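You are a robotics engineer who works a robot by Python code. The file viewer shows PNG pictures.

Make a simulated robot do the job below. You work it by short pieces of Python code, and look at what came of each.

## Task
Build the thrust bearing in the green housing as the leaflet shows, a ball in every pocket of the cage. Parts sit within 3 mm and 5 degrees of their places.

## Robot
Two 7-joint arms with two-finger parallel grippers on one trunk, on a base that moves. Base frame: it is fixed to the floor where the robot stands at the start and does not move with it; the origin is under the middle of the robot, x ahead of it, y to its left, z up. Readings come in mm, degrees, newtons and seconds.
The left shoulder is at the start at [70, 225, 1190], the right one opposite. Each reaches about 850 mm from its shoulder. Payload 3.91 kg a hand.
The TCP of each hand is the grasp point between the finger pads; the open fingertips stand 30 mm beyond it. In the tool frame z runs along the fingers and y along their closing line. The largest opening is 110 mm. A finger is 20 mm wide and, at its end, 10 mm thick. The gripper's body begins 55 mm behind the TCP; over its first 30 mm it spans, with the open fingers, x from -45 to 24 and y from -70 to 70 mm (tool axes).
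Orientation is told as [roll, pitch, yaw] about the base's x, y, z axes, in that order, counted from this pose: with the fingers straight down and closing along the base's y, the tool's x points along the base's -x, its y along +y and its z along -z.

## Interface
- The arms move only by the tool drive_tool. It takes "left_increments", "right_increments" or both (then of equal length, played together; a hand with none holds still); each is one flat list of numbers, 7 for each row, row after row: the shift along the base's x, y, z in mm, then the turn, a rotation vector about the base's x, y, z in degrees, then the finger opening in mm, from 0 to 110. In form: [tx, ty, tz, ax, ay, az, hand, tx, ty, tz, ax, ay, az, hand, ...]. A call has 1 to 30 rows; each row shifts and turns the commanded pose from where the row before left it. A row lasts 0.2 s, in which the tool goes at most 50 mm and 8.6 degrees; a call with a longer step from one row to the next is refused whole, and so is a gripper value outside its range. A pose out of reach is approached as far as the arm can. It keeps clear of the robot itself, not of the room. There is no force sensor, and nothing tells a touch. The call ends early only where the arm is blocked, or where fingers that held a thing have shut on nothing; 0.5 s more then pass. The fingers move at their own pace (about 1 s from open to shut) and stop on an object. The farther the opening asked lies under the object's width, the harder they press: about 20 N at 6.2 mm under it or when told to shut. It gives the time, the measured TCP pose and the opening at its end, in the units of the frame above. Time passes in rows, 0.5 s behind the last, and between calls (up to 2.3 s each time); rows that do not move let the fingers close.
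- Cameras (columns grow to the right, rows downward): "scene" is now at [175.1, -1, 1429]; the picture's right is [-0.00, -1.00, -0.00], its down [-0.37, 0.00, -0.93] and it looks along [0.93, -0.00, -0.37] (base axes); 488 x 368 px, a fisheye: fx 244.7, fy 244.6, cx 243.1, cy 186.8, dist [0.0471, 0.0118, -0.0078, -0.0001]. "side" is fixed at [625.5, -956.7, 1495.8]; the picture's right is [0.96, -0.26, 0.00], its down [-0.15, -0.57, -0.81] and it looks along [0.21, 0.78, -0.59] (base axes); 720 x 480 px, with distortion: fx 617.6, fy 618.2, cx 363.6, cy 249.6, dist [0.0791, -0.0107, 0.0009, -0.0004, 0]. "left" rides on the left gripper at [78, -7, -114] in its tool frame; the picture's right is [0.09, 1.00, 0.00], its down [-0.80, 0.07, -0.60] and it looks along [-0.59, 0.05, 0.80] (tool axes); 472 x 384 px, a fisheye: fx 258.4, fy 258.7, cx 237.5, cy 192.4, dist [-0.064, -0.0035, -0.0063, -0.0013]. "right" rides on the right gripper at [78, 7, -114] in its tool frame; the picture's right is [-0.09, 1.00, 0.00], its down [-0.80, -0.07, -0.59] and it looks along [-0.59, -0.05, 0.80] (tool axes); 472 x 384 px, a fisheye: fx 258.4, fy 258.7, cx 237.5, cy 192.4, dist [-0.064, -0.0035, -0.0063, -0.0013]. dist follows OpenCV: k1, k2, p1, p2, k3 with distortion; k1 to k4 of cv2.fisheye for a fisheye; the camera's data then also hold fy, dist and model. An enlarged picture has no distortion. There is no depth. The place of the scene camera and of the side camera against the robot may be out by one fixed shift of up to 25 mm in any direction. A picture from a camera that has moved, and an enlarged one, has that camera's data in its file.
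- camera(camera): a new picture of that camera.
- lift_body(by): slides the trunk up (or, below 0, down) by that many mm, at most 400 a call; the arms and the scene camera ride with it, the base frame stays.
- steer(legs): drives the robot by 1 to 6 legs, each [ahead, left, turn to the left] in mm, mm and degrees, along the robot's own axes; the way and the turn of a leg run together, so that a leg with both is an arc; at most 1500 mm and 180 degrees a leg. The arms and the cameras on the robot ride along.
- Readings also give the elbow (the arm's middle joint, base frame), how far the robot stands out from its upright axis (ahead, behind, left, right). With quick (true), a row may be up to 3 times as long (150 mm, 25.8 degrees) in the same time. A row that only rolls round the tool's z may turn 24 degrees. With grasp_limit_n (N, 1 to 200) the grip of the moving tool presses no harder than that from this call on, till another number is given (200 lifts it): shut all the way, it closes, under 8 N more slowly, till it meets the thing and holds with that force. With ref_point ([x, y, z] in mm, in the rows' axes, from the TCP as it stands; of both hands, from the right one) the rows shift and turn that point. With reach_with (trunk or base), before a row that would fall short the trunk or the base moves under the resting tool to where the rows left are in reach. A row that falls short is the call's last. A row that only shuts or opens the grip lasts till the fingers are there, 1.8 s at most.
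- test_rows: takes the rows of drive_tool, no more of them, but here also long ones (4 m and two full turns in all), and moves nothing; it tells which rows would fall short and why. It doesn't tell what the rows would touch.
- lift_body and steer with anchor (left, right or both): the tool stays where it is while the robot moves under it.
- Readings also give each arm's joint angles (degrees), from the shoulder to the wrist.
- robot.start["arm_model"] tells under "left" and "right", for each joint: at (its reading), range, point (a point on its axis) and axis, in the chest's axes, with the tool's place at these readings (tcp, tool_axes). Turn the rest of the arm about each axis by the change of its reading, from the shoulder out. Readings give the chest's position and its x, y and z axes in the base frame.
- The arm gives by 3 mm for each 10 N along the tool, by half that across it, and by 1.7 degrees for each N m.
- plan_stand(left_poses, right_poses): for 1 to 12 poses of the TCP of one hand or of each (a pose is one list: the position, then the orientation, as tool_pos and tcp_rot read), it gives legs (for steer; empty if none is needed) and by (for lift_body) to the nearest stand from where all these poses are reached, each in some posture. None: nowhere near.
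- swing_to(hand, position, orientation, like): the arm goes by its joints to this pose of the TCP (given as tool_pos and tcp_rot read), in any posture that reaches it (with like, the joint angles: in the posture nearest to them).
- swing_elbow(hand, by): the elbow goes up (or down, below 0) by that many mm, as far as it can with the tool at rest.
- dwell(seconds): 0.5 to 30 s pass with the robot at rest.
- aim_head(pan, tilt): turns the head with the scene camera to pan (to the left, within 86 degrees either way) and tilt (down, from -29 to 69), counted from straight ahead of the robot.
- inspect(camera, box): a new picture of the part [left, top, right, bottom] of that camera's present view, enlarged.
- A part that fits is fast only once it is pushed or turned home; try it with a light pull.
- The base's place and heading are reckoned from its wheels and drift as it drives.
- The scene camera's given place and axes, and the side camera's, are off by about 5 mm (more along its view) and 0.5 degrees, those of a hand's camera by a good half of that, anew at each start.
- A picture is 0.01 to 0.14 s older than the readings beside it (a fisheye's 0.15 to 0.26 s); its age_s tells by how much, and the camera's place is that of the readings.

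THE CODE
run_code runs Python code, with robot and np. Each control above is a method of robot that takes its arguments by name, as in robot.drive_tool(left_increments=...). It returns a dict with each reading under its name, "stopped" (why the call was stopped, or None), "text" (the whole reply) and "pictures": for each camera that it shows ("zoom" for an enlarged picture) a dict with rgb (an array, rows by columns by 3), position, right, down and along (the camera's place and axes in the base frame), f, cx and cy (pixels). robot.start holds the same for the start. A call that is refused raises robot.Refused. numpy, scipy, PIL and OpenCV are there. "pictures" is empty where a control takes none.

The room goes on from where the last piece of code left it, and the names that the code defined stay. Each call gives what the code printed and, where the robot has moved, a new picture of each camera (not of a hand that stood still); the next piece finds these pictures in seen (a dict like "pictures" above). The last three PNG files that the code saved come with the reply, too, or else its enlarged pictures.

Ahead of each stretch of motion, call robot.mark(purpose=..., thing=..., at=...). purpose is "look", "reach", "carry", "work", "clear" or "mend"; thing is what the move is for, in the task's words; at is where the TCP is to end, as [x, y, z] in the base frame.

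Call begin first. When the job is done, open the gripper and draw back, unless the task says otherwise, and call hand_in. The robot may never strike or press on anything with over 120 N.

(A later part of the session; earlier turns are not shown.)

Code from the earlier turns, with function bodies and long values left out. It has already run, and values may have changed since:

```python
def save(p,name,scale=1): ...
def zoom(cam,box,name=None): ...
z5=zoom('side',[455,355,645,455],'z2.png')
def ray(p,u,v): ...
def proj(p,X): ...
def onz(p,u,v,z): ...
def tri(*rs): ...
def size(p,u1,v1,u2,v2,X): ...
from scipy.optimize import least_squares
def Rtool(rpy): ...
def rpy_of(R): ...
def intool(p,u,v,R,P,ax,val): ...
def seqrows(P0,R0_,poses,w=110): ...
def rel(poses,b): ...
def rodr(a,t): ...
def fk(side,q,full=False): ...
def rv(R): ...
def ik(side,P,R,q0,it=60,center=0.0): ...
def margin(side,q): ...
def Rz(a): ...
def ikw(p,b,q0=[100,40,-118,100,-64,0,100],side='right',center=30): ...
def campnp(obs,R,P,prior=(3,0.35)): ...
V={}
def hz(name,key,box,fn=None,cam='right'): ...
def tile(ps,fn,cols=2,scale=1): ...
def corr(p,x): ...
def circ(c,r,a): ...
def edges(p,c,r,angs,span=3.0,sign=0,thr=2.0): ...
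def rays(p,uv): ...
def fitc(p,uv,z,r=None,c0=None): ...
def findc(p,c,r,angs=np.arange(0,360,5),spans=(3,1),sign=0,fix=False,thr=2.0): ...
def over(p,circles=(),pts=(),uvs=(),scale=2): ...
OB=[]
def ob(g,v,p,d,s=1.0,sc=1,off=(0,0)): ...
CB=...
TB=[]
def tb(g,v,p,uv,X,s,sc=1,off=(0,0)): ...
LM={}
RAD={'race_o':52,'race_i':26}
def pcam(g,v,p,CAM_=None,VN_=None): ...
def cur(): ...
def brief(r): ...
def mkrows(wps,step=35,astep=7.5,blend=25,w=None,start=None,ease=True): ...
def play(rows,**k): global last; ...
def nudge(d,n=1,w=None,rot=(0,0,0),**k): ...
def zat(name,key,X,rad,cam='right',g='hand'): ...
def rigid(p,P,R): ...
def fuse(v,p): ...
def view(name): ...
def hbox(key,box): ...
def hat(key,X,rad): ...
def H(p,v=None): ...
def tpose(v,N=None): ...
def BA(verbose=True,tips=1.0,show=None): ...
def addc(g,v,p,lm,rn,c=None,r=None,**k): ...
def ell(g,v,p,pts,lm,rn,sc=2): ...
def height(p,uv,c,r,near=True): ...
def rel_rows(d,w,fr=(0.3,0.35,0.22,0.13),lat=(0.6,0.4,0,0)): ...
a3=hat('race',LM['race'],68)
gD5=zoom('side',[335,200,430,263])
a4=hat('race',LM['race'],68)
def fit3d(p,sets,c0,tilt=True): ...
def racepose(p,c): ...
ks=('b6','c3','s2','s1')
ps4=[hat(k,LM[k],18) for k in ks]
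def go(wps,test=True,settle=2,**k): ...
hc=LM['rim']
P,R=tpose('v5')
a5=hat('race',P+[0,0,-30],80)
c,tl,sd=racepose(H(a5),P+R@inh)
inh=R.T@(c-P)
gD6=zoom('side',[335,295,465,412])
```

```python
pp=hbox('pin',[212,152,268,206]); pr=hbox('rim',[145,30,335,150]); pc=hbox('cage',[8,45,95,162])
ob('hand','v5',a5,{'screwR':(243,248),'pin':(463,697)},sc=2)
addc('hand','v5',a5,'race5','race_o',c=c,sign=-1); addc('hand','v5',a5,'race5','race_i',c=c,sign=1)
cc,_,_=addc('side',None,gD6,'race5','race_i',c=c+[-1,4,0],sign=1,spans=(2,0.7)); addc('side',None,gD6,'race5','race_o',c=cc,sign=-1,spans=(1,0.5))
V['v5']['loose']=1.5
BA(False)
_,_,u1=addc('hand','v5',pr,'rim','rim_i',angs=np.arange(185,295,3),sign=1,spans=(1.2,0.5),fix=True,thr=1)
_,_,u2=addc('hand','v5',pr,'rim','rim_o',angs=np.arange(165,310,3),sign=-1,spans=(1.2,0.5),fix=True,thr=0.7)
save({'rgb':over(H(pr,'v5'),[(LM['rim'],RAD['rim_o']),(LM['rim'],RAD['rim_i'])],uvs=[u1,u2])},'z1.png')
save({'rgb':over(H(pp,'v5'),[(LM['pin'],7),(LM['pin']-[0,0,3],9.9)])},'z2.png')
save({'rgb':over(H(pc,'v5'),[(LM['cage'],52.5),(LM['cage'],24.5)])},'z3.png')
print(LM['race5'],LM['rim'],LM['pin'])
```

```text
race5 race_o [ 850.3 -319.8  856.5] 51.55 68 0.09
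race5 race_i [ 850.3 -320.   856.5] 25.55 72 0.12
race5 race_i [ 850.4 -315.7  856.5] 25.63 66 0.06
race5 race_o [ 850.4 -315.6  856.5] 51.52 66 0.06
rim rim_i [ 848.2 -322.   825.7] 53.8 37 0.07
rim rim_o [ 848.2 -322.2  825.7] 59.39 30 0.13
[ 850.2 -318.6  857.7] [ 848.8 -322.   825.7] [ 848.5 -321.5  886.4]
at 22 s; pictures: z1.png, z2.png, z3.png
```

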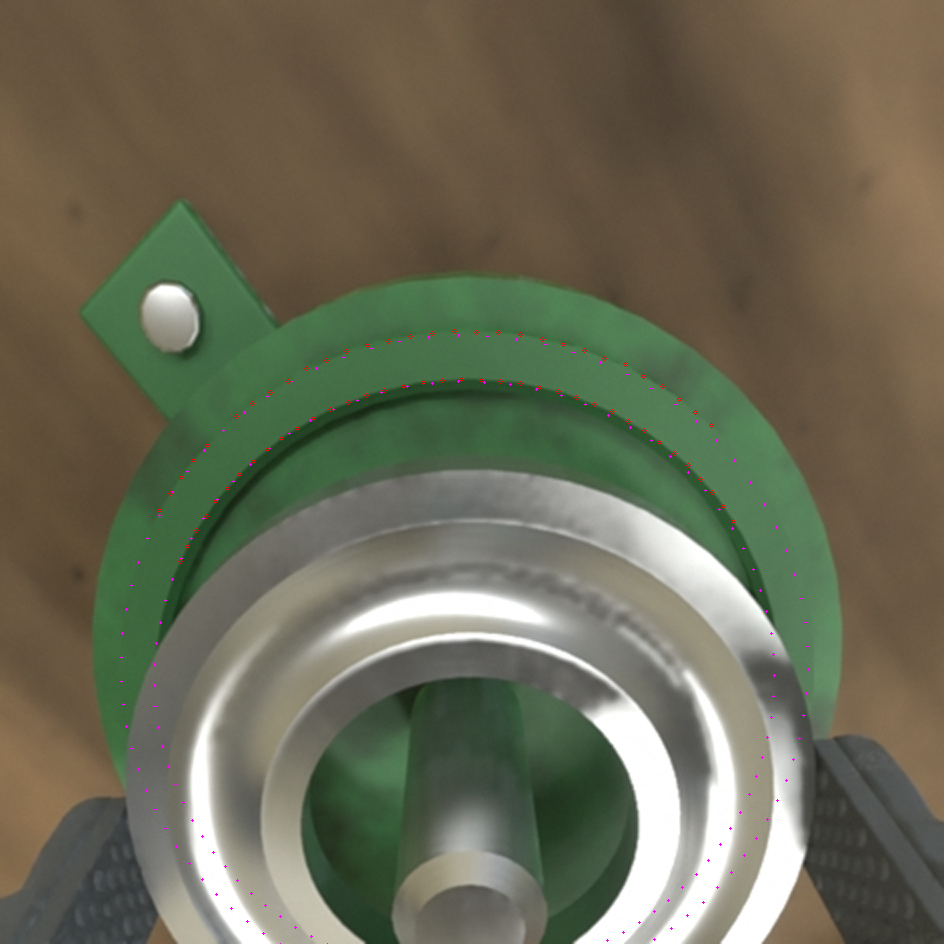

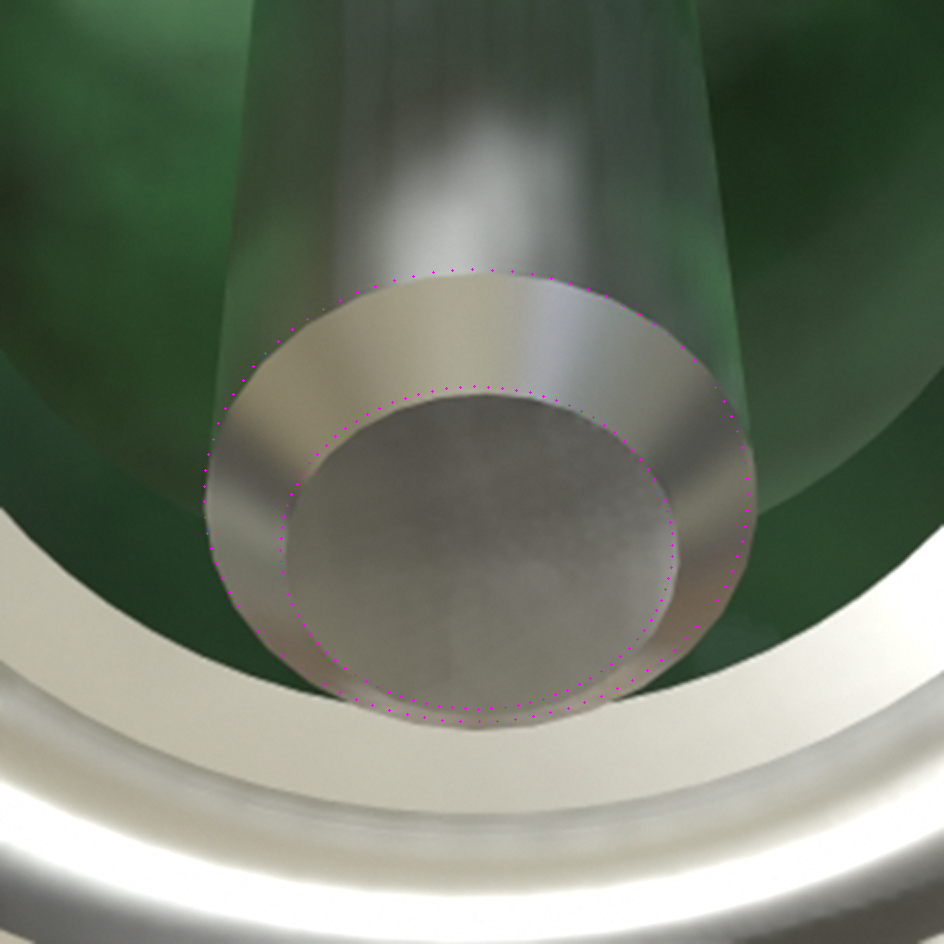

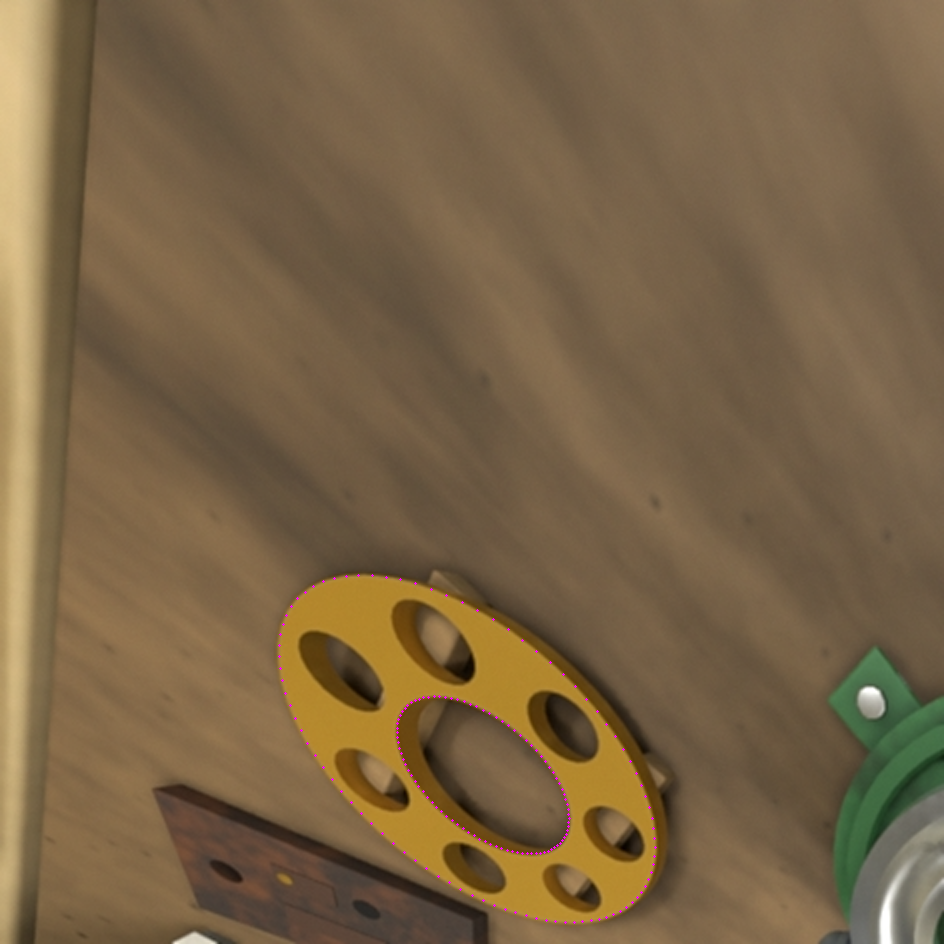

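```python
OB[:]=[o for o in OB if not(o[4]=='pin' and o[0]=='hand') and o[4]!='cage']
addc('hand','v5',pp,'pin','pin_t',r=7,angs=np.arange(150,330,5),spans=(0.6,0.4),thr=1)
addc('hand','v5',pc,'cage','cage_o',r=52.5,angs=np.r_[np.arange(-130,40,4)],spans=(1.5,0.7),sign=-1)
addc('hand','v5',pc,'cage','cage_i',r=24.5,spans=(1.5,0.7),sign=1)
addc('side',None,z5,'cage','cage_o',spans=(1.5,0.7),sign=-1); addc('side',None,z5,'cage','cage_i',spans=(1.5,0.7),sign=1)
BA(show=['race5','rim','pin','cage','cap'])
P,R=tpose('v5'); print('in hand',R.T@(LM['race5']-P))
ax=(LM['rim']+LM['pin'])/2
d=np.r_[(ax-LM['race5'])[:2],LM['rim'][2]+30.2-P[2]]; print(d)
assert np.abs(d[:2]).max()<5 and -27<d[2]<-23
play(rel_rows(d,90,fr=(0.2,0.3,0.2,0.12,0.1,0.08,0,0),lat=(0.6,0.4,0,0,0,0,0,0)))
view('v6'); P,R=tpose('v6')
a6=hat('race',P+[0,0,-30],80); save(a6,'z1.png',2)
gD7=zoom('side',[335,295,465,412]);save(gD7,'z2.png',2)
c,tl,sd=racepose(H(a6),P+R@inh); print('in hand',R.T@(c-P),tl,sd,c)
```

```text
pin pin_t [ 848.6 -321.1  886.4] 7.06 36 0.04
cage cage_o [ 974.3 -456.2  814.9] 52.67 43 0.05
cage cage_i [ 974.1 -456.   814.9] 24.72 72 0.05
cage cage_o [ 973.9 -455.8  814.9] 52.56 72 0.04
cage cage_i [ 973.9 -455.8  814.9] 24.66 72 0.04
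  circ side None race_o 0.0 0.19
  tip side v1 [-0.   0.7 -0. ]
  tip side v2s [-0.   0.9 -0. ]
  tip side v3s [-0.3 -0.8 -0.4]
hand [-1.48 -1.74  6.62 -0.   -0.12  0.14] +- [0.37 0.3  0.52 0.08 0.11 0.11]
scene0 [ -0.41  -0.93 -11.53   0.     0.46  -0.27] +- [3.18 2.47 2.45 0.14 0.18 0.13]
scene1 [ 6.97  8.29 -9.85  0.58  0.44  0.05] +- [3.25 3.16 1.77 0.25 0.25 0.13]
side [-3.36 -1.07  7.04  0.1  -0.14 -0.43] +- [2.38 1.62 2.88 0.08 0.12 0.09]
v1 [-0.12 -0.46  0.52  0.   -0.01 -0.01] [903.55 -14.94 959.18] read [-0.95  0.84  0.92] cam [ 0.75 -0.61  0.47]
v2 [ 0.27  0.71 -1.15  0.06 -0.15  0.01] [913.16   4.13 867.27] read [ 0.44 -0.23 -1.57] cam [-0.41  0.75 -0.96]
v3 [ 0.19  1.46 -2.14  0.06  0.02  0.01] [914.39   5.71 835.97] read [ 0.01 -0.01 -2.57] cam [ 0.6   0.19 -2.47]
v4 [-0.1   0.01 -0.32  0.01  0.01 -0.01] [914.61   5.38 834.04] read [-0.31  0.12 -0.34] cam [ 0.33  0.31 -0.16]
v5 [ 0.57  1.36 -0.19 -0.04  0.01  0.01] [ 850.72 -318.22  881.79] read [-0.52 -0.38 -1.49] cam [ 0.28 -2.05 -0.56]
race5 [ 850.4 -318.6  857.6] +- [0.7 0.7 0.6]
rim [ 848.5 -322.1  825.9] +- [0.7 0.7 0.7]
pin [ 848.7 -321.5  886.5] +- [0.8 0.8 0.8]
cage [ 973.9 -455.9  814.6] +- [1.1 1.  0.8]
cap [1007.  -291.4  828.9] +- [0.9 0.9 0.9]
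{'cage_i': 24.65, 'cage_o': 52.65, 'pin_t': 7.0, 'race_i': 25.64, 'race_o': 51.65, 'rim_i': 53.73, 'rim_o': 59.55}
in hand [ 0.5  0.1 24.2]
[ -1.8  -3.2 -25.7]
t 23.7 stop None pos [847.6, -323.3, 857.6] rot [0.0, 0.1, 60.1] w 103.2 q [92.2, 68.8, -124.8, 107.3, -58.0, -8.7, 65.5] chest [466.5, 24.1, 1281.1]
in hand [ 0.3 -0.  24.5] [0.7 0.9] 0.09575327904293222 [ 847.1 -323.9  832.6]
at 24 s; pictures: scene, right, side, z1.png, z2.png
```

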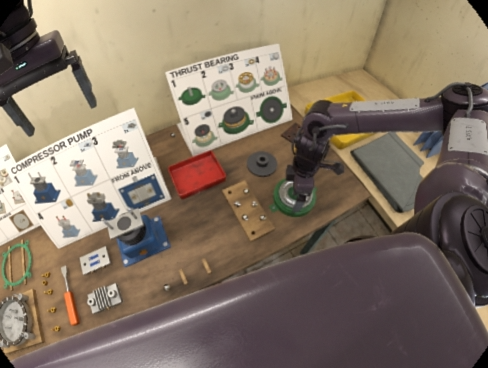

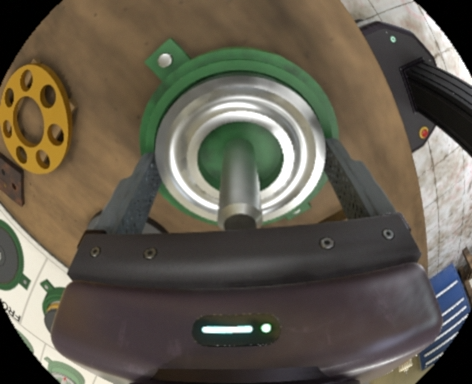

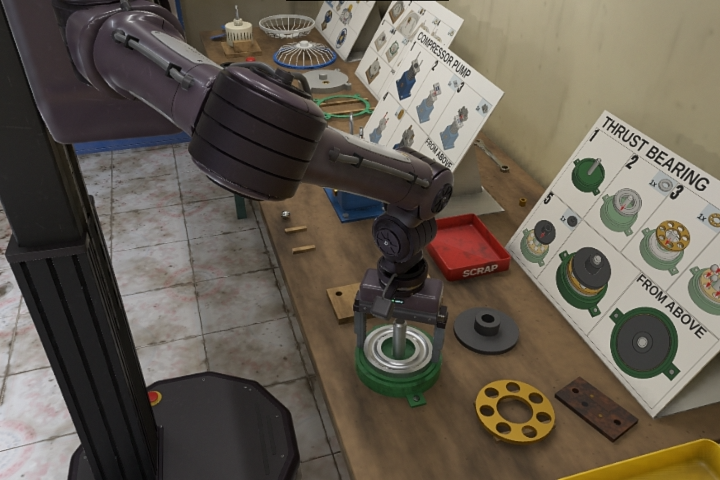

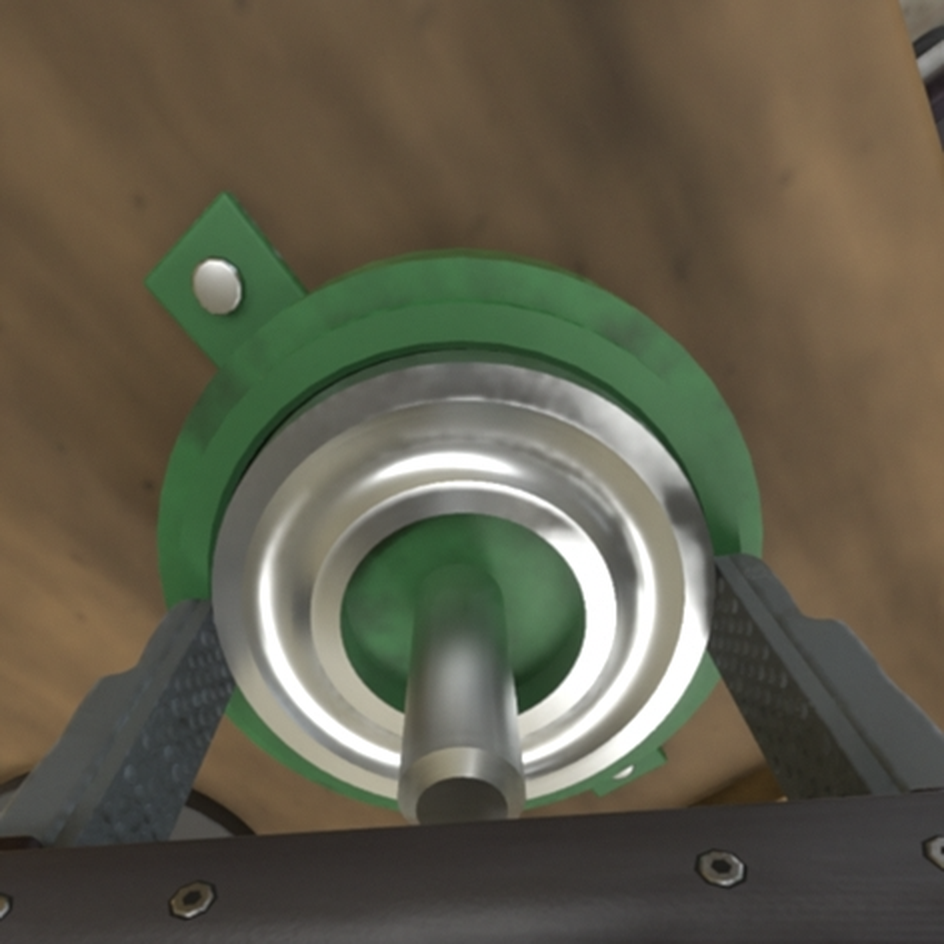

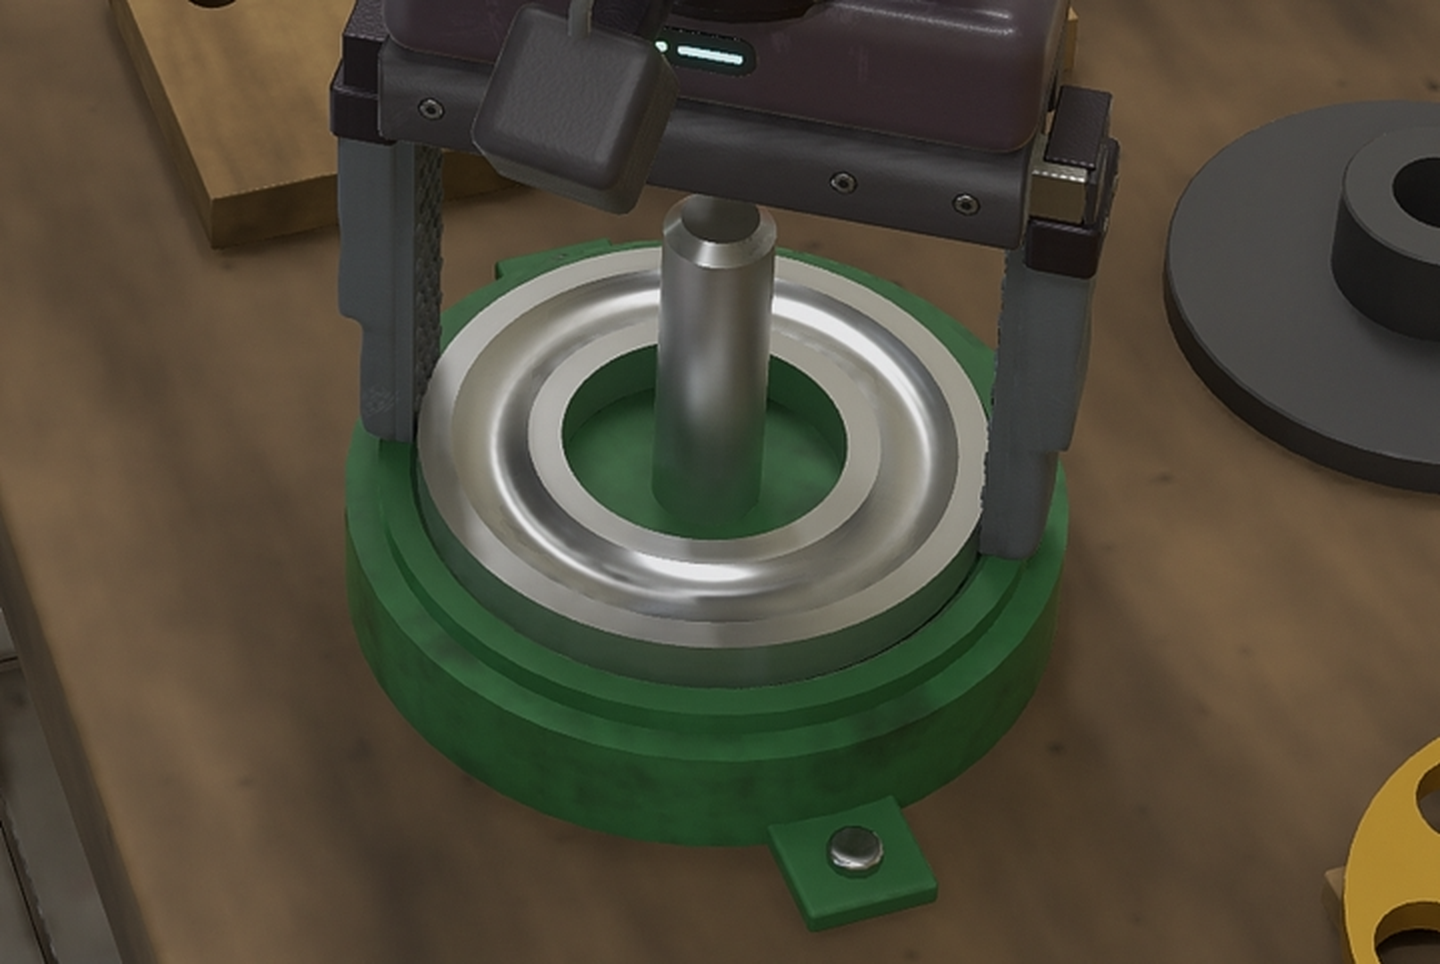

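```python
V['v6']['loose']=1.5
ob('hand','v6',a6,{'screwR':(216,286)},sc=2)
ang=np.r_[np.arange(100,380,5)]
addc('hand','v6',a6,'race6','race_o',c=c,sign=-1,angs=ang,spans=(1,0.5)); addc('hand','v6',a6,'race6','race_i',c=c,sign=1,angs=ang,spans=(1,.5))
cc,_,_=addc('side',None,gD7,'race6','race_i',c=np.array([848,-322.5,832]),sign=1,spans=(2,0.7)); addc('side',None,gD7,'race6','race_o',c=cc,sign=-1,spans=(1,0.5))
pp6=hbox('pin',[208,185,272,240]); pc6=hat('cage',LM['cage'],58)
addc('hand','v6',pp6,'pin','pin_t',angs=np.arange(160,320,5),spans=(1.6,0.4),thr=1,sign=1,fix=True)
addc('hand','v6',pc6,'cage','cage_i',spans=(2.5,0.7),sign=1)
BA(show=['race6','race5','rim','pin'])
print(fit3d(H(a6,'v6'),[(o[3],RAD[o[5]],0) for o in CB if o[4]=='race6' and o[0]=='hand'],c))
```

```text
race6 race_o [ 847.  -323.9  832.6] 51.51 56 0.11
race6 race_i [ 847.1 -323.8  832.6] 25.56 56 0.06
race6 race_i [ 848.3 -320.9  832. ] 25.56 65 0.16
race6 race_o [ 848.1 -320.8  832. ] 51.17 69 0.17
pin pin_t [ 847.7 -323.9  886.5] 7.0 32 0.04
cage cage_i [ 972.3 -457.2  814.6] 24.55 72 0.06
  circ side None race_o 0.15 0.08
  circ side None race_i 0.12 0.16
  circ side None race_o 0.14 0.19
  circ side None race_i -0.05 0.18
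  circ side None race_o -0.4 0.18
  tip side v1 [0.  0.9 0. ]
  tip side v2s [-0.   1.2 -0.1]
  tip side v3s [-0.4 -0.9 -0.5]
hand [-1.47 -1.83  6.64 -0.03 -0.13  0.13] +- [0.34 0.28 0.5  0.07 0.09 0.09]
scene0 [ -0.38  -0.36 -13.25   0.05   0.47  -0.21] +- [3.06 2.42 2.15 0.13 0.17 0.12]
scene1 [  7.65   9.75 -10.87   0.69   0.4    0.11] +- [3.16 3.14 1.53 0.25 0.24 0.12]
side [-4.3  -0.38  3.33  0.13 -0.09 -0.43] +- [1.96 1.46 2.43 0.07 0.1  0.08]
v1 [-0.13 -0.45  0.37  0.01 -0.01  0.  ] [903.52 -15.03 959.3 ] read [-0.92  0.93  0.8 ] cam [ 0.78 -0.52  0.35]
v2 [ 0.23  0.75 -1.17  0.08 -0.15  0.02] [913.18   4.1  867.28] read [ 0.42 -0.2  -1.58] cam [-0.43  0.77 -0.97]
v3 [ 0.15  1.52 -2.12  0.08  0.02  0.01] [914.42   5.7  835.94] read [-0.02 -0.   -2.54] cam [ 0.57  0.2  -2.44]
v4 [-0.13 -0.01 -0.28  0.01  0.01 -0.  ] [914.63   5.37 833.99] read [-0.33  0.13 -0.29] cam [ 0.3   0.32 -0.11]
v5 [ 0.3   0.59 -0.44 -0.03  0.04 -0.01] [ 850.42 -318.98  881.51] read [-0.22  0.38 -1.21] cam [ 0.58 -1.3  -0.28]
v6 [ 0.39  1.02  0.33 -0.05 -0.03 -0.01] [ 847.61 -322.44  857.53] read [-0.01 -0.86  0.07] cam [-0.76 -1.32 -0.9 ]
race6 [ 847.6 -322.5  832.5] +- [0.6 0.6 0.6]
race5 [ 850.2 -319.3  857.1] +- [0.6 0.6 0.6]
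rim [ 848.4 -322.6  825.2] +- [0.6 0.6 0.6]
pin [ 848.6 -322.   885.8] +- [0.6 0.6 0.7]
{'cage_i': 24.77, 'cage_o': 52.86, 'pin_t': 7.03, 'race_i': 25.67, 'race_o': 51.71, 'rim_i': 53.94, 'rim_o': 59.77}
(array([ 847.6, -322.6,  832.7]), array([0.3, 0.4]), np.float64(0.06343729157718636))
at 24 s; pictures: 109_zoom.png, 110_zoom.png
```

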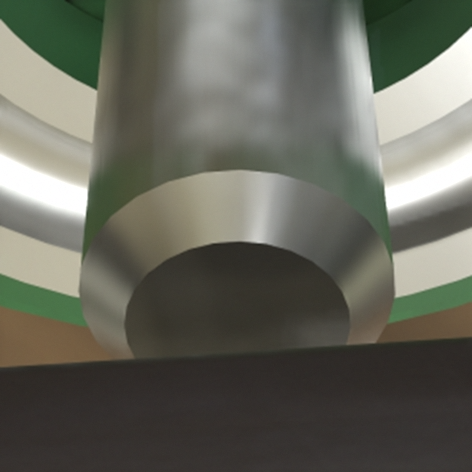

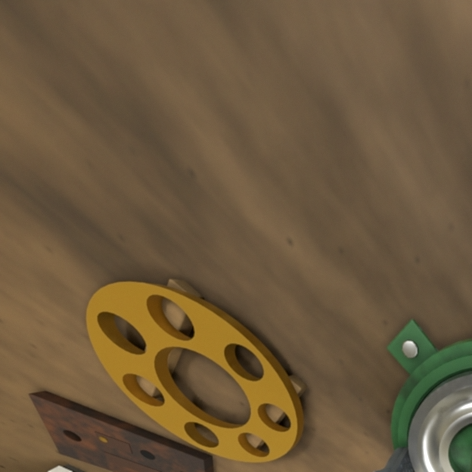

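```python
CB[:]=[o for o in CB if o[4]!='race6']
play([[0.9,0.2,-0.3,0,0,0,90],[0,0,-1.0,0,0,0,90],[0,0,0,0,0,0,90]])
robot.mark(purpose='clear',thing='bearing race',at=[848.5,-322,930.])
play([[0,0,0,0,0,0,110]])
view('v7'); V['v7']['loose']=1.5; P,R=tpose('v7')
a7=hat('race',P+[0,0,-30],80); save(a7,'z1.png',2)
gD8=zoom('side',[335,295,465,412]);save(gD8,'z2.png',2)
c=np.array([848.4,-322.4,831])
addc('hand','v7',a7,'raceS','race_o',c=c,sign=-1,angs=ang,spans=(2.5,0.5)); addc('hand','v7',a7,'raceS','race_i',c=c,sign=1,angs=ang,spans=(2.5,.5))
cc,_,_=addc('side',None,gD8,'raceS','race_i',c=c,sign=1,spans=(2,0.7)); addc('side',None,gD8,'raceS','race_o',c=cc,sign=-1,spans=(1,0.5))
pp7=hbox('pin',[208,185,272,240]); pc7=hat('cage',LM['cage'],58)
addc('hand','v7',pp7,'pin','pin_t',angs=np.arange(160,320,5),spans=(1.6,0.4),thr=1,sign=1,fix=True)
addc('hand','v7',pc7,'cage','cage_i',spans=(2.5,0.7),sign=1)
BA(show=['raceS','rim','pin','cage'])
print(fit3d(H(a7,'v7'),[(o[3],RAD[o[5]],0) for o in CB if o[4]=='raceS' and o[0]=='hand'],c))
```

```text
t 24.4 stop None pos [847.6, -323.4, 857.6] rot [0.0, 0.1, 60.1] w 103.2 q [92.1, 68.8, -124.8, 107.2, -58.0, -8.6, 65.4] chest [466.0, 24.4, 1281.2]
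t 25.2 stop None pos [848.6, -323.8, 856.4] rot [0.0, 0.1, 60.1] w 109.9 q [92.1, 68.7, -124.7, 106.9, -58.0, -8.5, 65.3] chest [465.9, 22.9, 1280.2]
raceS race_o [ 848.3 -324.7  831. ] 51.74 56 0.05
raceS race_i [ 848.3 -324.9  831. ] 25.61 56 0.04
raceS race_i [ 847.9 -322.5  831. ] 25.83 65 0.05
raceS race_o [ 847.9 -322.5  831. ] 51.89 68 0.04
pin pin_t [ 848.8 -324.5  885.8] 7.03 32 0.04
cage cage_i [ 974.1 -458.5  813.6] 24.67 72 0.03
  circ scene1 None rim_o -0.07 0.17
  circ side None race_o -0.0 0.21
  tip hand v1 [ 0.3 -0.4  0.3]
  tip hand v1 [-0.3 -0.4 -0. ]
  tip side v1 [-0.3 -0.3 -0.4]
  tip side v1 [-0.1  0.9 -0.2]
  tip side v2s [-0.1  1.1 -0.1]
  tip side v3s [-0.5 -0.9 -0.5]
hand [-1.47 -1.57  6.26  0.01 -0.12  0.12] +- [0.34 0.27 0.51 0.07 0.09 0.09]
scene0 [ -0.    -1.24 -14.2    0.03   0.45  -0.23] +- [3.02 2.38 2.01 0.13 0.16 0.12]
scene1 [  7.13   8.35 -11.71   0.6    0.46   0.05] +- [3.15 3.1  1.43 0.24 0.24 0.11]
side [-3.09  0.22  3.69  0.15 -0.15 -0.43] +- [1.8  1.42 2.25 0.07 0.09 0.07]
v1 [-0.15 -0.43  0.33 -0.01 -0.01 -0.  ] [903.55 -15.03 959.36] read [-0.95  0.93  0.74] cam [ 0.75 -0.53  0.29]
v2 [ 0.24  0.58 -1.08  0.05 -0.16  0.01] [913.19   4.08 867.16] read [ 0.41 -0.18 -1.46] cam [-0.44  0.8  -0.85]
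v3 [ 0.13  1.29 -1.98  0.04  0.02  0.01] [914.43   5.67 835.75] read [-0.03  0.03 -2.35] cam [ 0.56  0.23 -2.25]
v4 [-0.15 -0.13 -0.16  0.01  0.   -0.  ] [914.65   5.34 833.83] read [-0.35  0.16 -0.13] cam [0.29 0.35 0.05]
v5 [ 0.    0.28 -0.57 -0.07  0.01  0.02] [ 850.58 -319.4   881.49] read [-0.38  0.8  -1.19] cam [ 0.42 -0.88 -0.26]
v6 [-0.07  0.79 -0.02 -0.01  0.02 -0.02] [ 847.62 -323.02  857.62] read [-0.02 -0.28 -0.02] cam [-0.77 -0.74 -0.99]
v7 [ 1.16  1.23  0.14  0.04 -0.   -0.01] [ 847.97 -323.23  857.24] read [ 0.63 -0.57 -0.84] cam [ 0.12 -2.39 -0.29]
raceS [ 847.9 -323.2  831.6] +- [0.5 0.6 0.6]
rim [ 848.4 -323.1  825.5] +- [0.5 0.5 0.6]
pin [ 848.7 -322.4  885.9] +- [0.6 0.6 0.7]
cage [ 974.2 -457.3  814.2] +- [0.8 0.7 0.7]
{'cage_i': 24.75, 'cage_o': 52.8, 'pin_t': 7.04, 'race_i': 25.72, 'race_o': 51.83, 'rim_i': 53.91, 'rim_o': 59.75}
(array([ 847.9, -323.2,  831.6]), array([-0. , -0.2]), np.float64(0.07347992331513092))
at 25 s; pictures: scene, right, side, z1.png, z2.png
```

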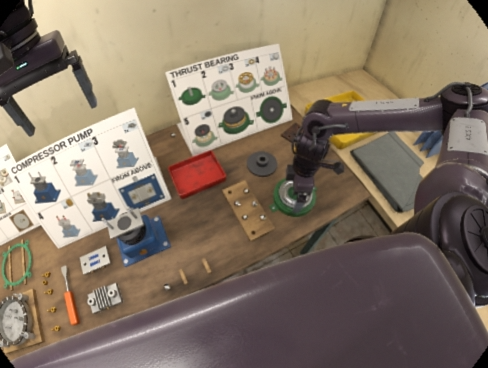

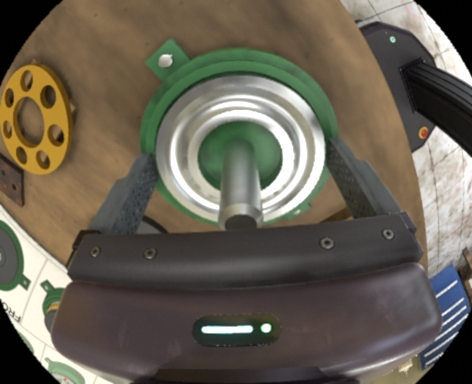

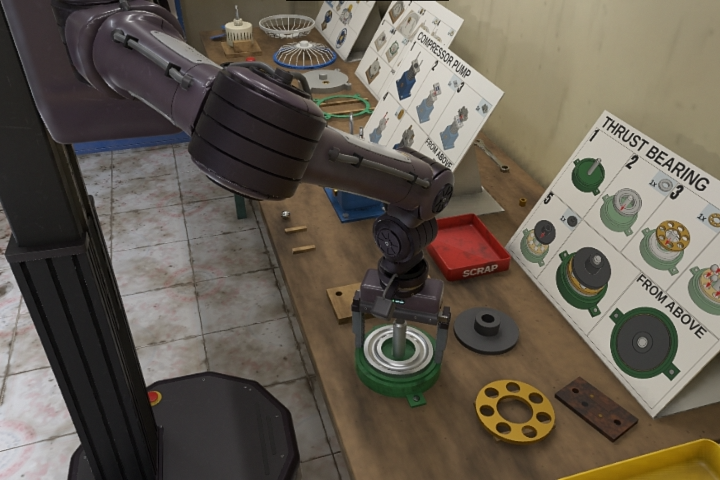

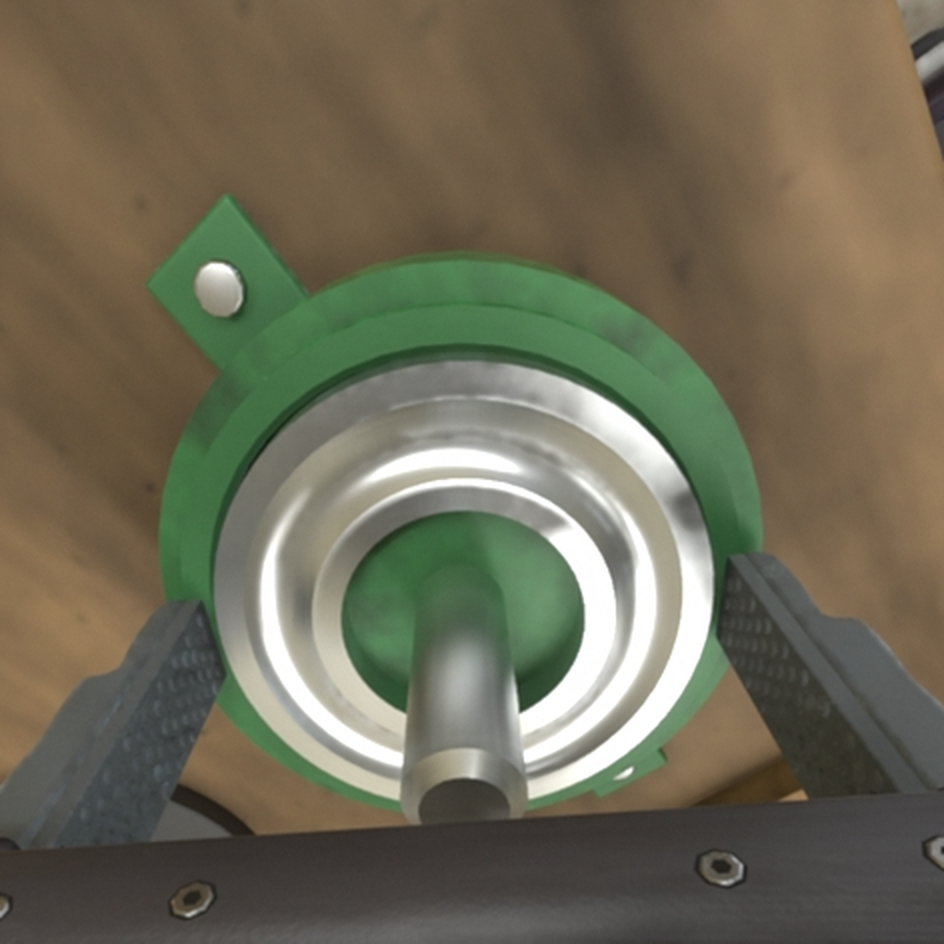

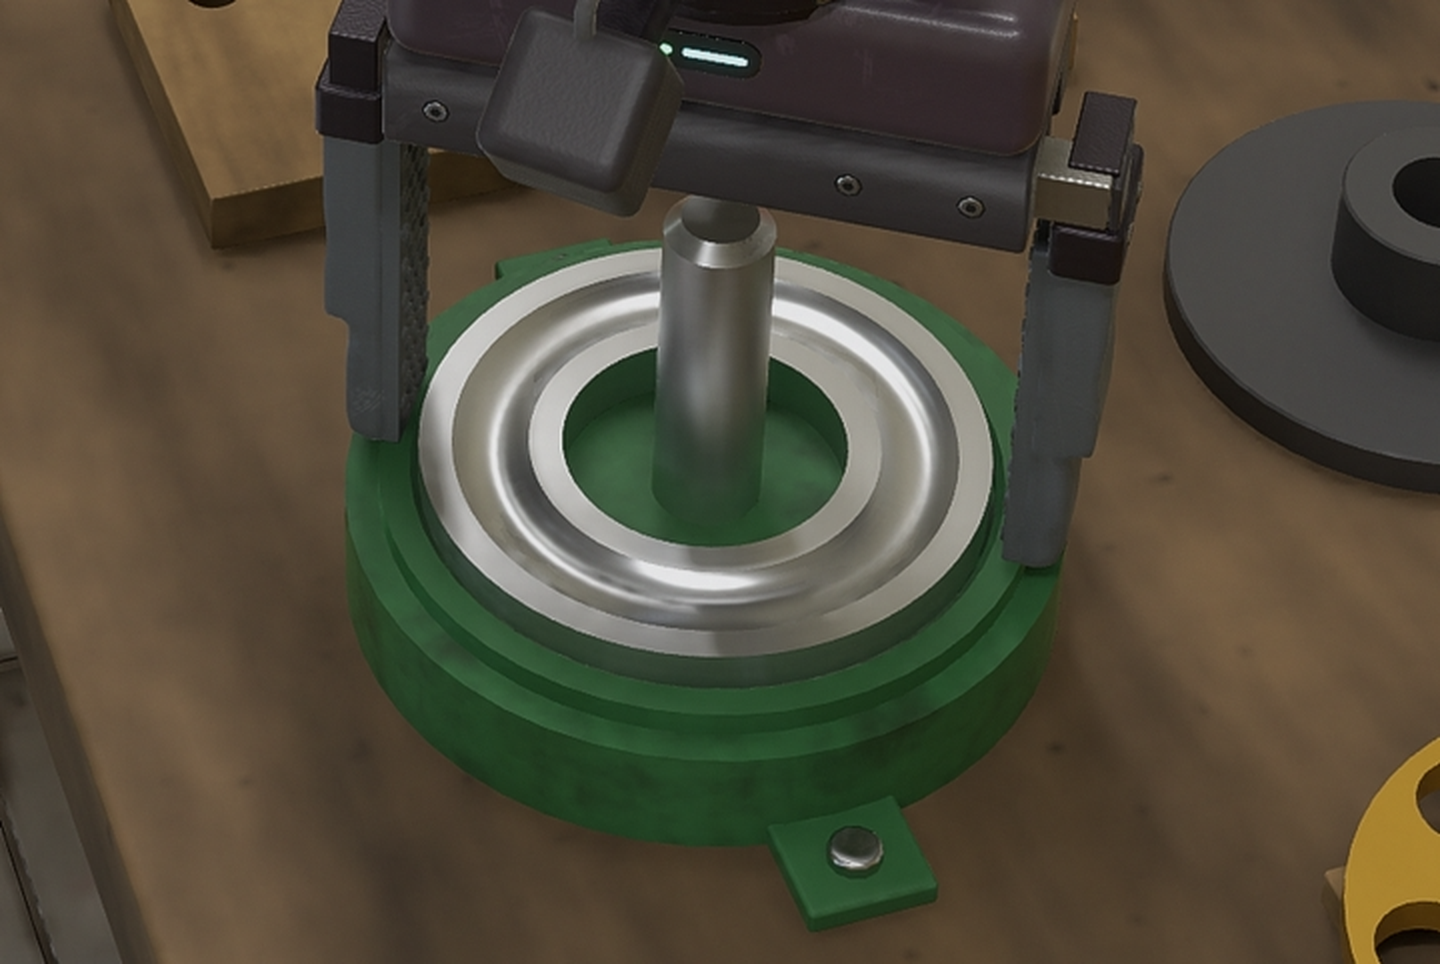

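```python
L1=zoom('scene',[165,40,295,160]); L2=zoom('side',[628,195,708,290]); L3=zoom('side',[510,205,625,320]); L4=zoom('scene',[222,58,285,105])
save(L1,'z1.png',2); tile([L2,L3],'z2.png',1,1.5); save(L4,'z3.png',2)
```

```text
at 25 s; pictures: z1.png, z2.png, z3.png
```

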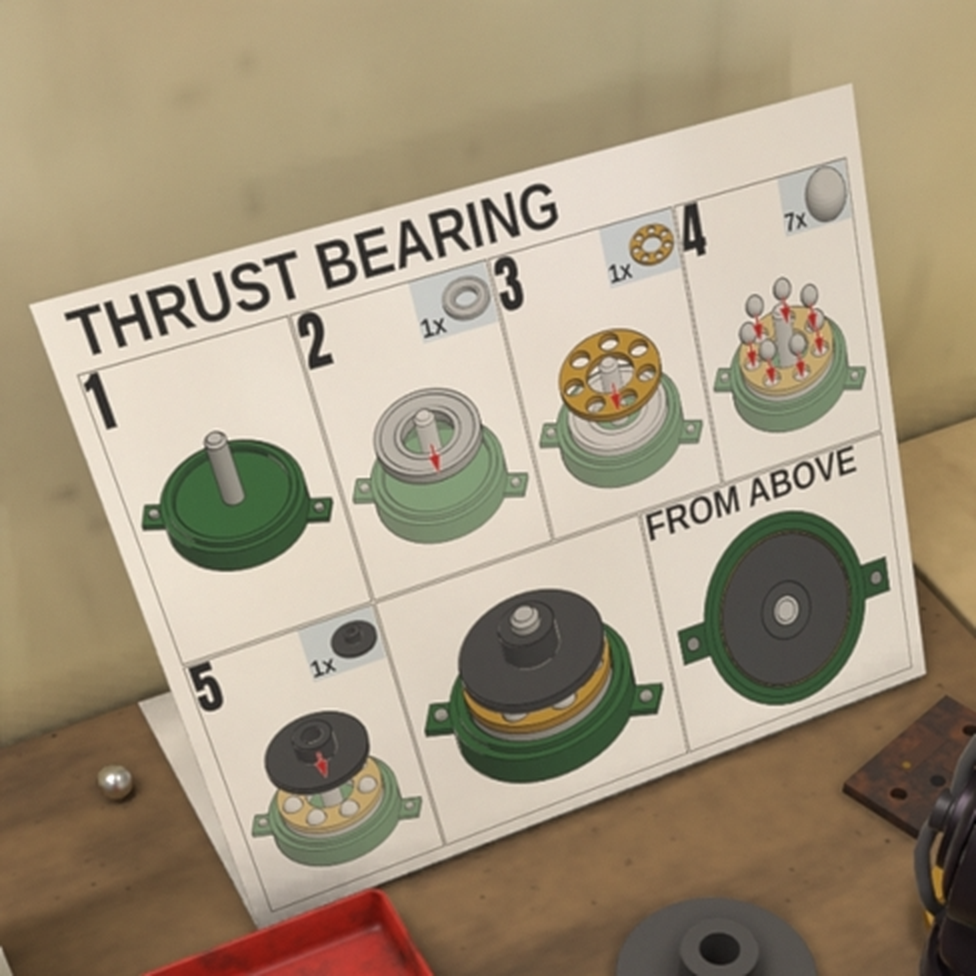

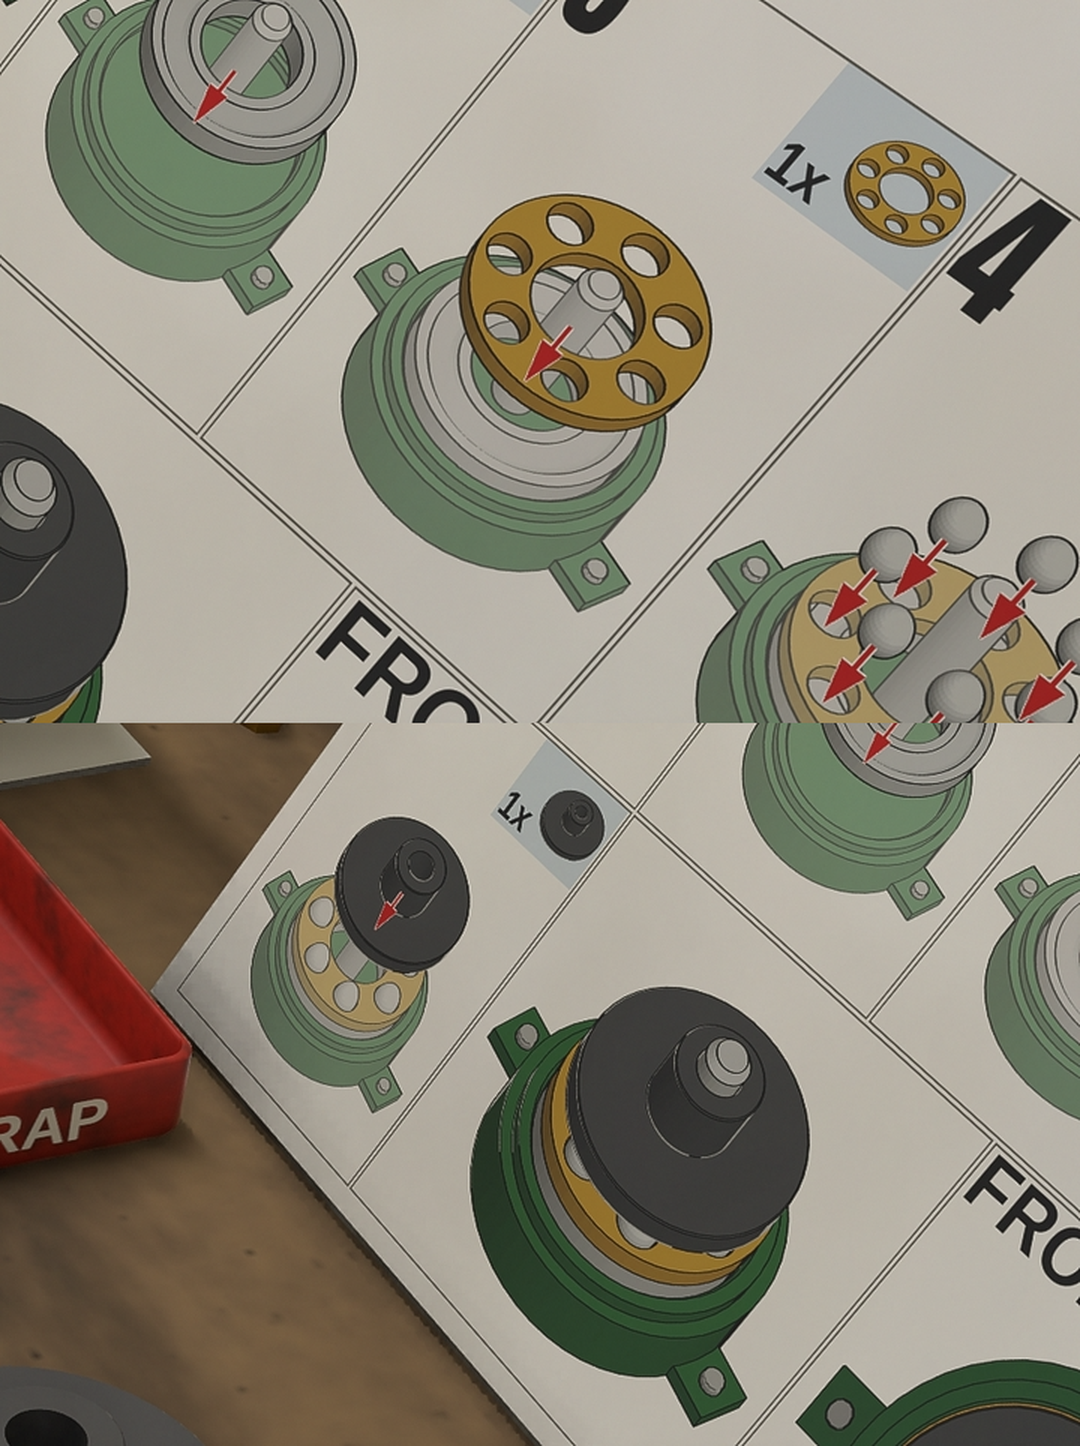

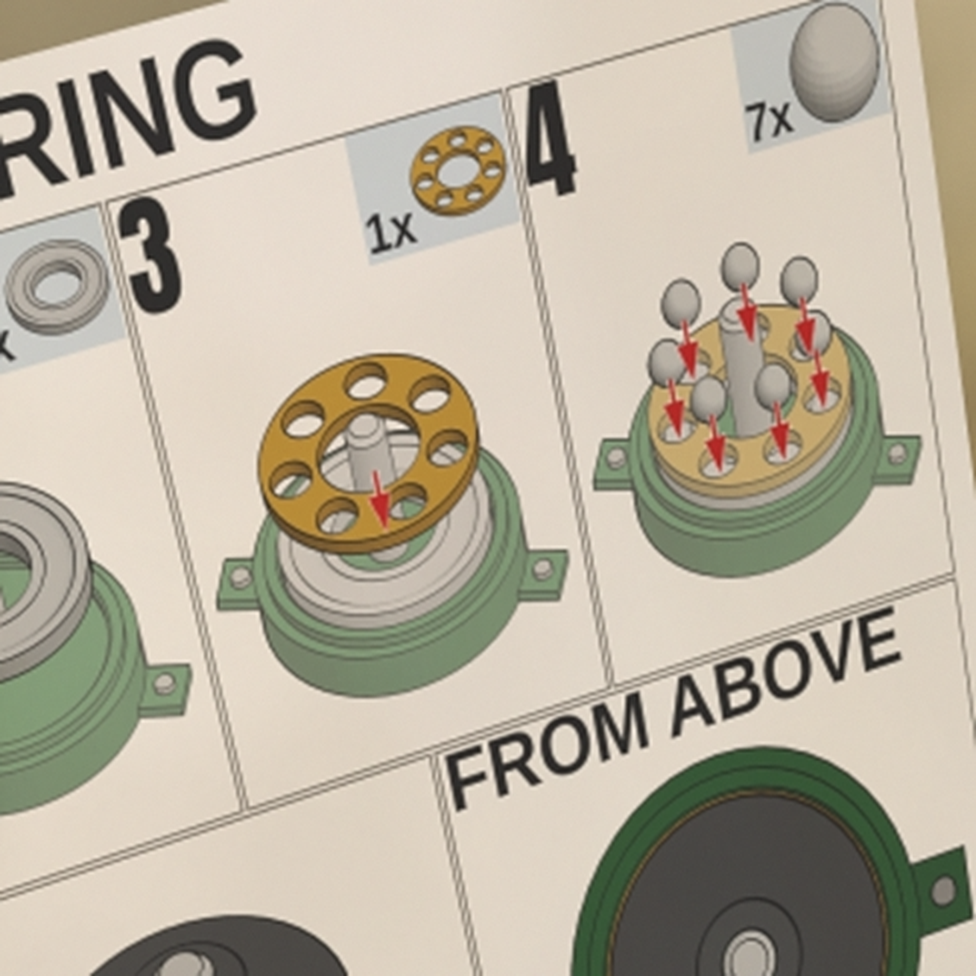

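```python
def leafang(pk,tl,tr):
    pk=np.array(pk,float); a=np.radians(np.arange(7)*360/7); A=np.c_[np.cos(a),np.sin(a),np.ones(7)]
    M=np.linalg.lstsq(A,pk,rcond=None)[0]; v=np.linalg.solve(M[:2].T,np.array(tl,float)-tr); return np.degrees(np.arctan2(v[1],v[0]))
print('left tab is at this angle from the far pocket',leafang([(365,380),(303,418),(290,478),(336,515),(406,498),(447,447),(428,392)],(240,575),(542,567)),
 leafang([(645,254),(570,223),(508,254),(505,321),(564,381),(640,382),(677,326)],(396,271),(596,568)))
t=LM['screwL']-LM['screwR']; tabang=np.degrees(np.arctan2(t[1],t[0])); print('tab dir',tabang)
p5=pcam('side',None,z5); cg=LM['cage']; A_=[]
for uv in [(222,176),(141,197),(122,265),(185,331),(284,343),(339,290),(309,216)]:
    c,r_,u,sd=findc(p5,onz(p5,*uv,cg[2]),10.3,spans=(1.2,0.6),sign=1); d=c-cg; an=np.degrees(np.arctan2(d[1],d[0])); A_.append(an%(360/7)); print(round(an,1),round(np.hypot(*d[:2]),2),round(r_,2),round(sd,2))
print(np.mean(A_))
for uv in [(72,232),(146,362),(160,377),(383,312)]:
    d=onz(p5,*uv,808)-cg; print('stick end',np.degrees(np.arctan2(d[1],d[0])).round(),np.hypot(*d[:2]).round())
print('thick',height(p5,(2*245,2*380),cg,RAD['cage_o']),height(p5,(2*245,2*392.5),cg,RAD['cage_o']))
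print('plate',[onz(p5,*uv,806) for uv in[(380,198),(597,367)]])
```

```text
left tab is at this angle from the far pocket 77.81651072118413 75.75394462872049
tab dir 92.28493829288448
67.0 38.77 10.0 0.05
118.4 38.79 10.0 0.04
169.9 38.78 9.99 0.03
-138.6 38.8 10.0 0.04
-87.3 38.84 10.01 0.05
-35.9 38.82 10.02 0.05
15.5 38.74 10.0 0.04
15.57724665881055
stick end 148.0 56.0
stick end -146.0 54.0
stick end -139.0 57.0
stick end -35.0 56.0
thick 813.8 807.2
plate [array([1046., -440.,  806.]), array([1081.2, -528.2,  806. ])]
at 25 s; pictures: none, as the robot has not moved
```

```python
cg=LM['cage']; P,R=cur()
robot.mark(purpose='reach',thing='cage',at=[float(cg[0]),float(cg[1]),838.])
go([([P[0],P[1],937],None),([cg[0]-35,cg[1]+38,930],[0,0,20]),([cg[0],cg[1],890],[0,0,5]),([cg[0],cg[1],858],None)],step=35,blend=18)
view('v8'); V['v8']['loose']=1.5; P,R=tpose('v8')
a8=hat('cage',cg,68)
addc('hand','v8',a8,'cage','cage_o',spans=(3,0.7),sign=-1); addc('hand','v8',a8,'cage','cage_i',spans=(3,0.7),sign=1)
gD9=zoom('side',[455,335,580,460]); gD10=zoom('side',[340,312,460,412])
BA(show=['raceS','rim','pin','cage'])
P,R=tpose('v8'); print('cage in tool',R.T@(LM['cage']-P))
save({'rgb':over(H(a8,'v8'),[(LM['cage'],RAD['cage_o']),(LM['cage'],RAD['cage_i'])],pts=[P+R@[x,y,30] for x in(10,-10) for y in(54.9,-54.9)])},'z1.png')
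save({'rgb':over(pcam('side',None,gD9),[(LM['cage'],RAD['cage_o'])],pts=[P+R@[x,y,30] for x in(10,-10) for y in(54.9,-54.9)])},'z2.png')
save(gD10,'z3.png',2)
```

```text
t 28.4 stop None pos [976.5, -455.5, 853.9] rot [0.1, -0.4, 5.2] w 110.3 q [84.2, 55.4, -116.2, 61.5, -60.1, 11.2, 94.7] chest [467.7, 22.8, 1281.8]
cage cage_o [ 975.3 -457.7  814.2] 52.36 66 0.04
cage cage_i [ 975.2 -457.7  814.2] 24.55 72 0.03
  circ side None race_o 0.0 0.21
  tip hand v1 [ 0.2 -0.4  0.3]
  tip hand v1 [-0.4 -0.5 -0.1]
  tip side v1 [-0.3 -0.3 -0.4]
  tip side v1 [-0.1  1.  -0.1]
  tip side v2s [-0.1  1.2 -0.1]
  tip side v3s [-0.5 -1.  -0.6]
hand [-1.65 -1.56  6.06  0.02 -0.07  0.08] +- [0.31 0.26 0.49 0.06 0.08 0.08]
scene0 [  0.78  -1.28 -14.69   0.03   0.39  -0.25] +- [2.96 2.37 1.85 0.13 0.16 0.12]
scene1 [  7.67   8.48 -11.96   0.62   0.42   0.01] +- [3.14 3.11 1.3  0.24 0.24 0.1 ]
side [-1.99  0.32  2.68  0.15 -0.2  -0.46] +- [1.62 1.38 1.93 0.07 0.08 0.07]
v1 [-0.16 -0.39  0.35 -0.01 -0.01 -0.01] [903.59 -14.99 959.38] read [-0.99  0.89  0.72] cam [ 0.71 -0.56  0.27]
v2 [ 0.3   0.59 -1.    0.04 -0.17  0.01] [913.18   4.15 867.1 ] read [ 0.42 -0.25 -1.4 ] cam [-0.43  0.72 -0.79]
v3 [ 0.2   1.28 -1.87  0.04  0.01  0.  ] [914.42   5.75 835.67] read [-0.02 -0.05 -2.27] cam [ 0.57  0.15 -2.16]
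v4 [-0.1  -0.13 -0.05  0.01  0.   -0.  ] [914.64   5.42 833.74] read [-0.34  0.08 -0.04] cam [0.29 0.27 0.14]
v5 [-0.34  0.21 -0.42 -0.07  0.01  0.02] [ 850.89 -319.56  881.34] read [-0.69  0.96 -1.04] cam [ 0.11 -0.71 -0.1 ]
v6 [-0.4   0.7   0.13 -0.01  0.01 -0.03] [ 847.92 -323.19  857.44] read [-0.32 -0.11  0.16] cam [-1.07 -0.57 -0.82]
v7 [ 0.83  1.15  0.31  0.04 -0.01 -0.01] [ 848.28 -323.4   857.06] read [ 0.32 -0.4  -0.66] cam [-0.18 -2.23 -0.1 ]
v8 [ 0.2  -0.19 -1.41  0.02  0.01  0.  ] [ 975.14 -456.6   854.74] read [ 1.36  1.1  -0.84] cam [ 0.72 -1.54 -1.12]
raceS [ 848.2 -323.5  831.4] +- [0.5 0.5 0.6]
rim [ 848.8 -323.3  825.4] +- [0.5 0.5 0.6]
pin [ 849.1 -322.6  885.8] +- [0.5 0.5 0.7]
cage [ 974.8 -457.5  813.9] +- [0.7 0.6 0.6]
{'cage_i': 24.77, 'cage_o': 52.84, 'pin_t': 7.05, 'race_i': 25.75, 'race_o': 51.88, 'rim_i': 53.96, 'rim_o': 59.81}
cage in tool [ 0.7 -1.  40.8]
at 28 s; pictures: scene, right, side, z1.png, z2.png, z3.png
```

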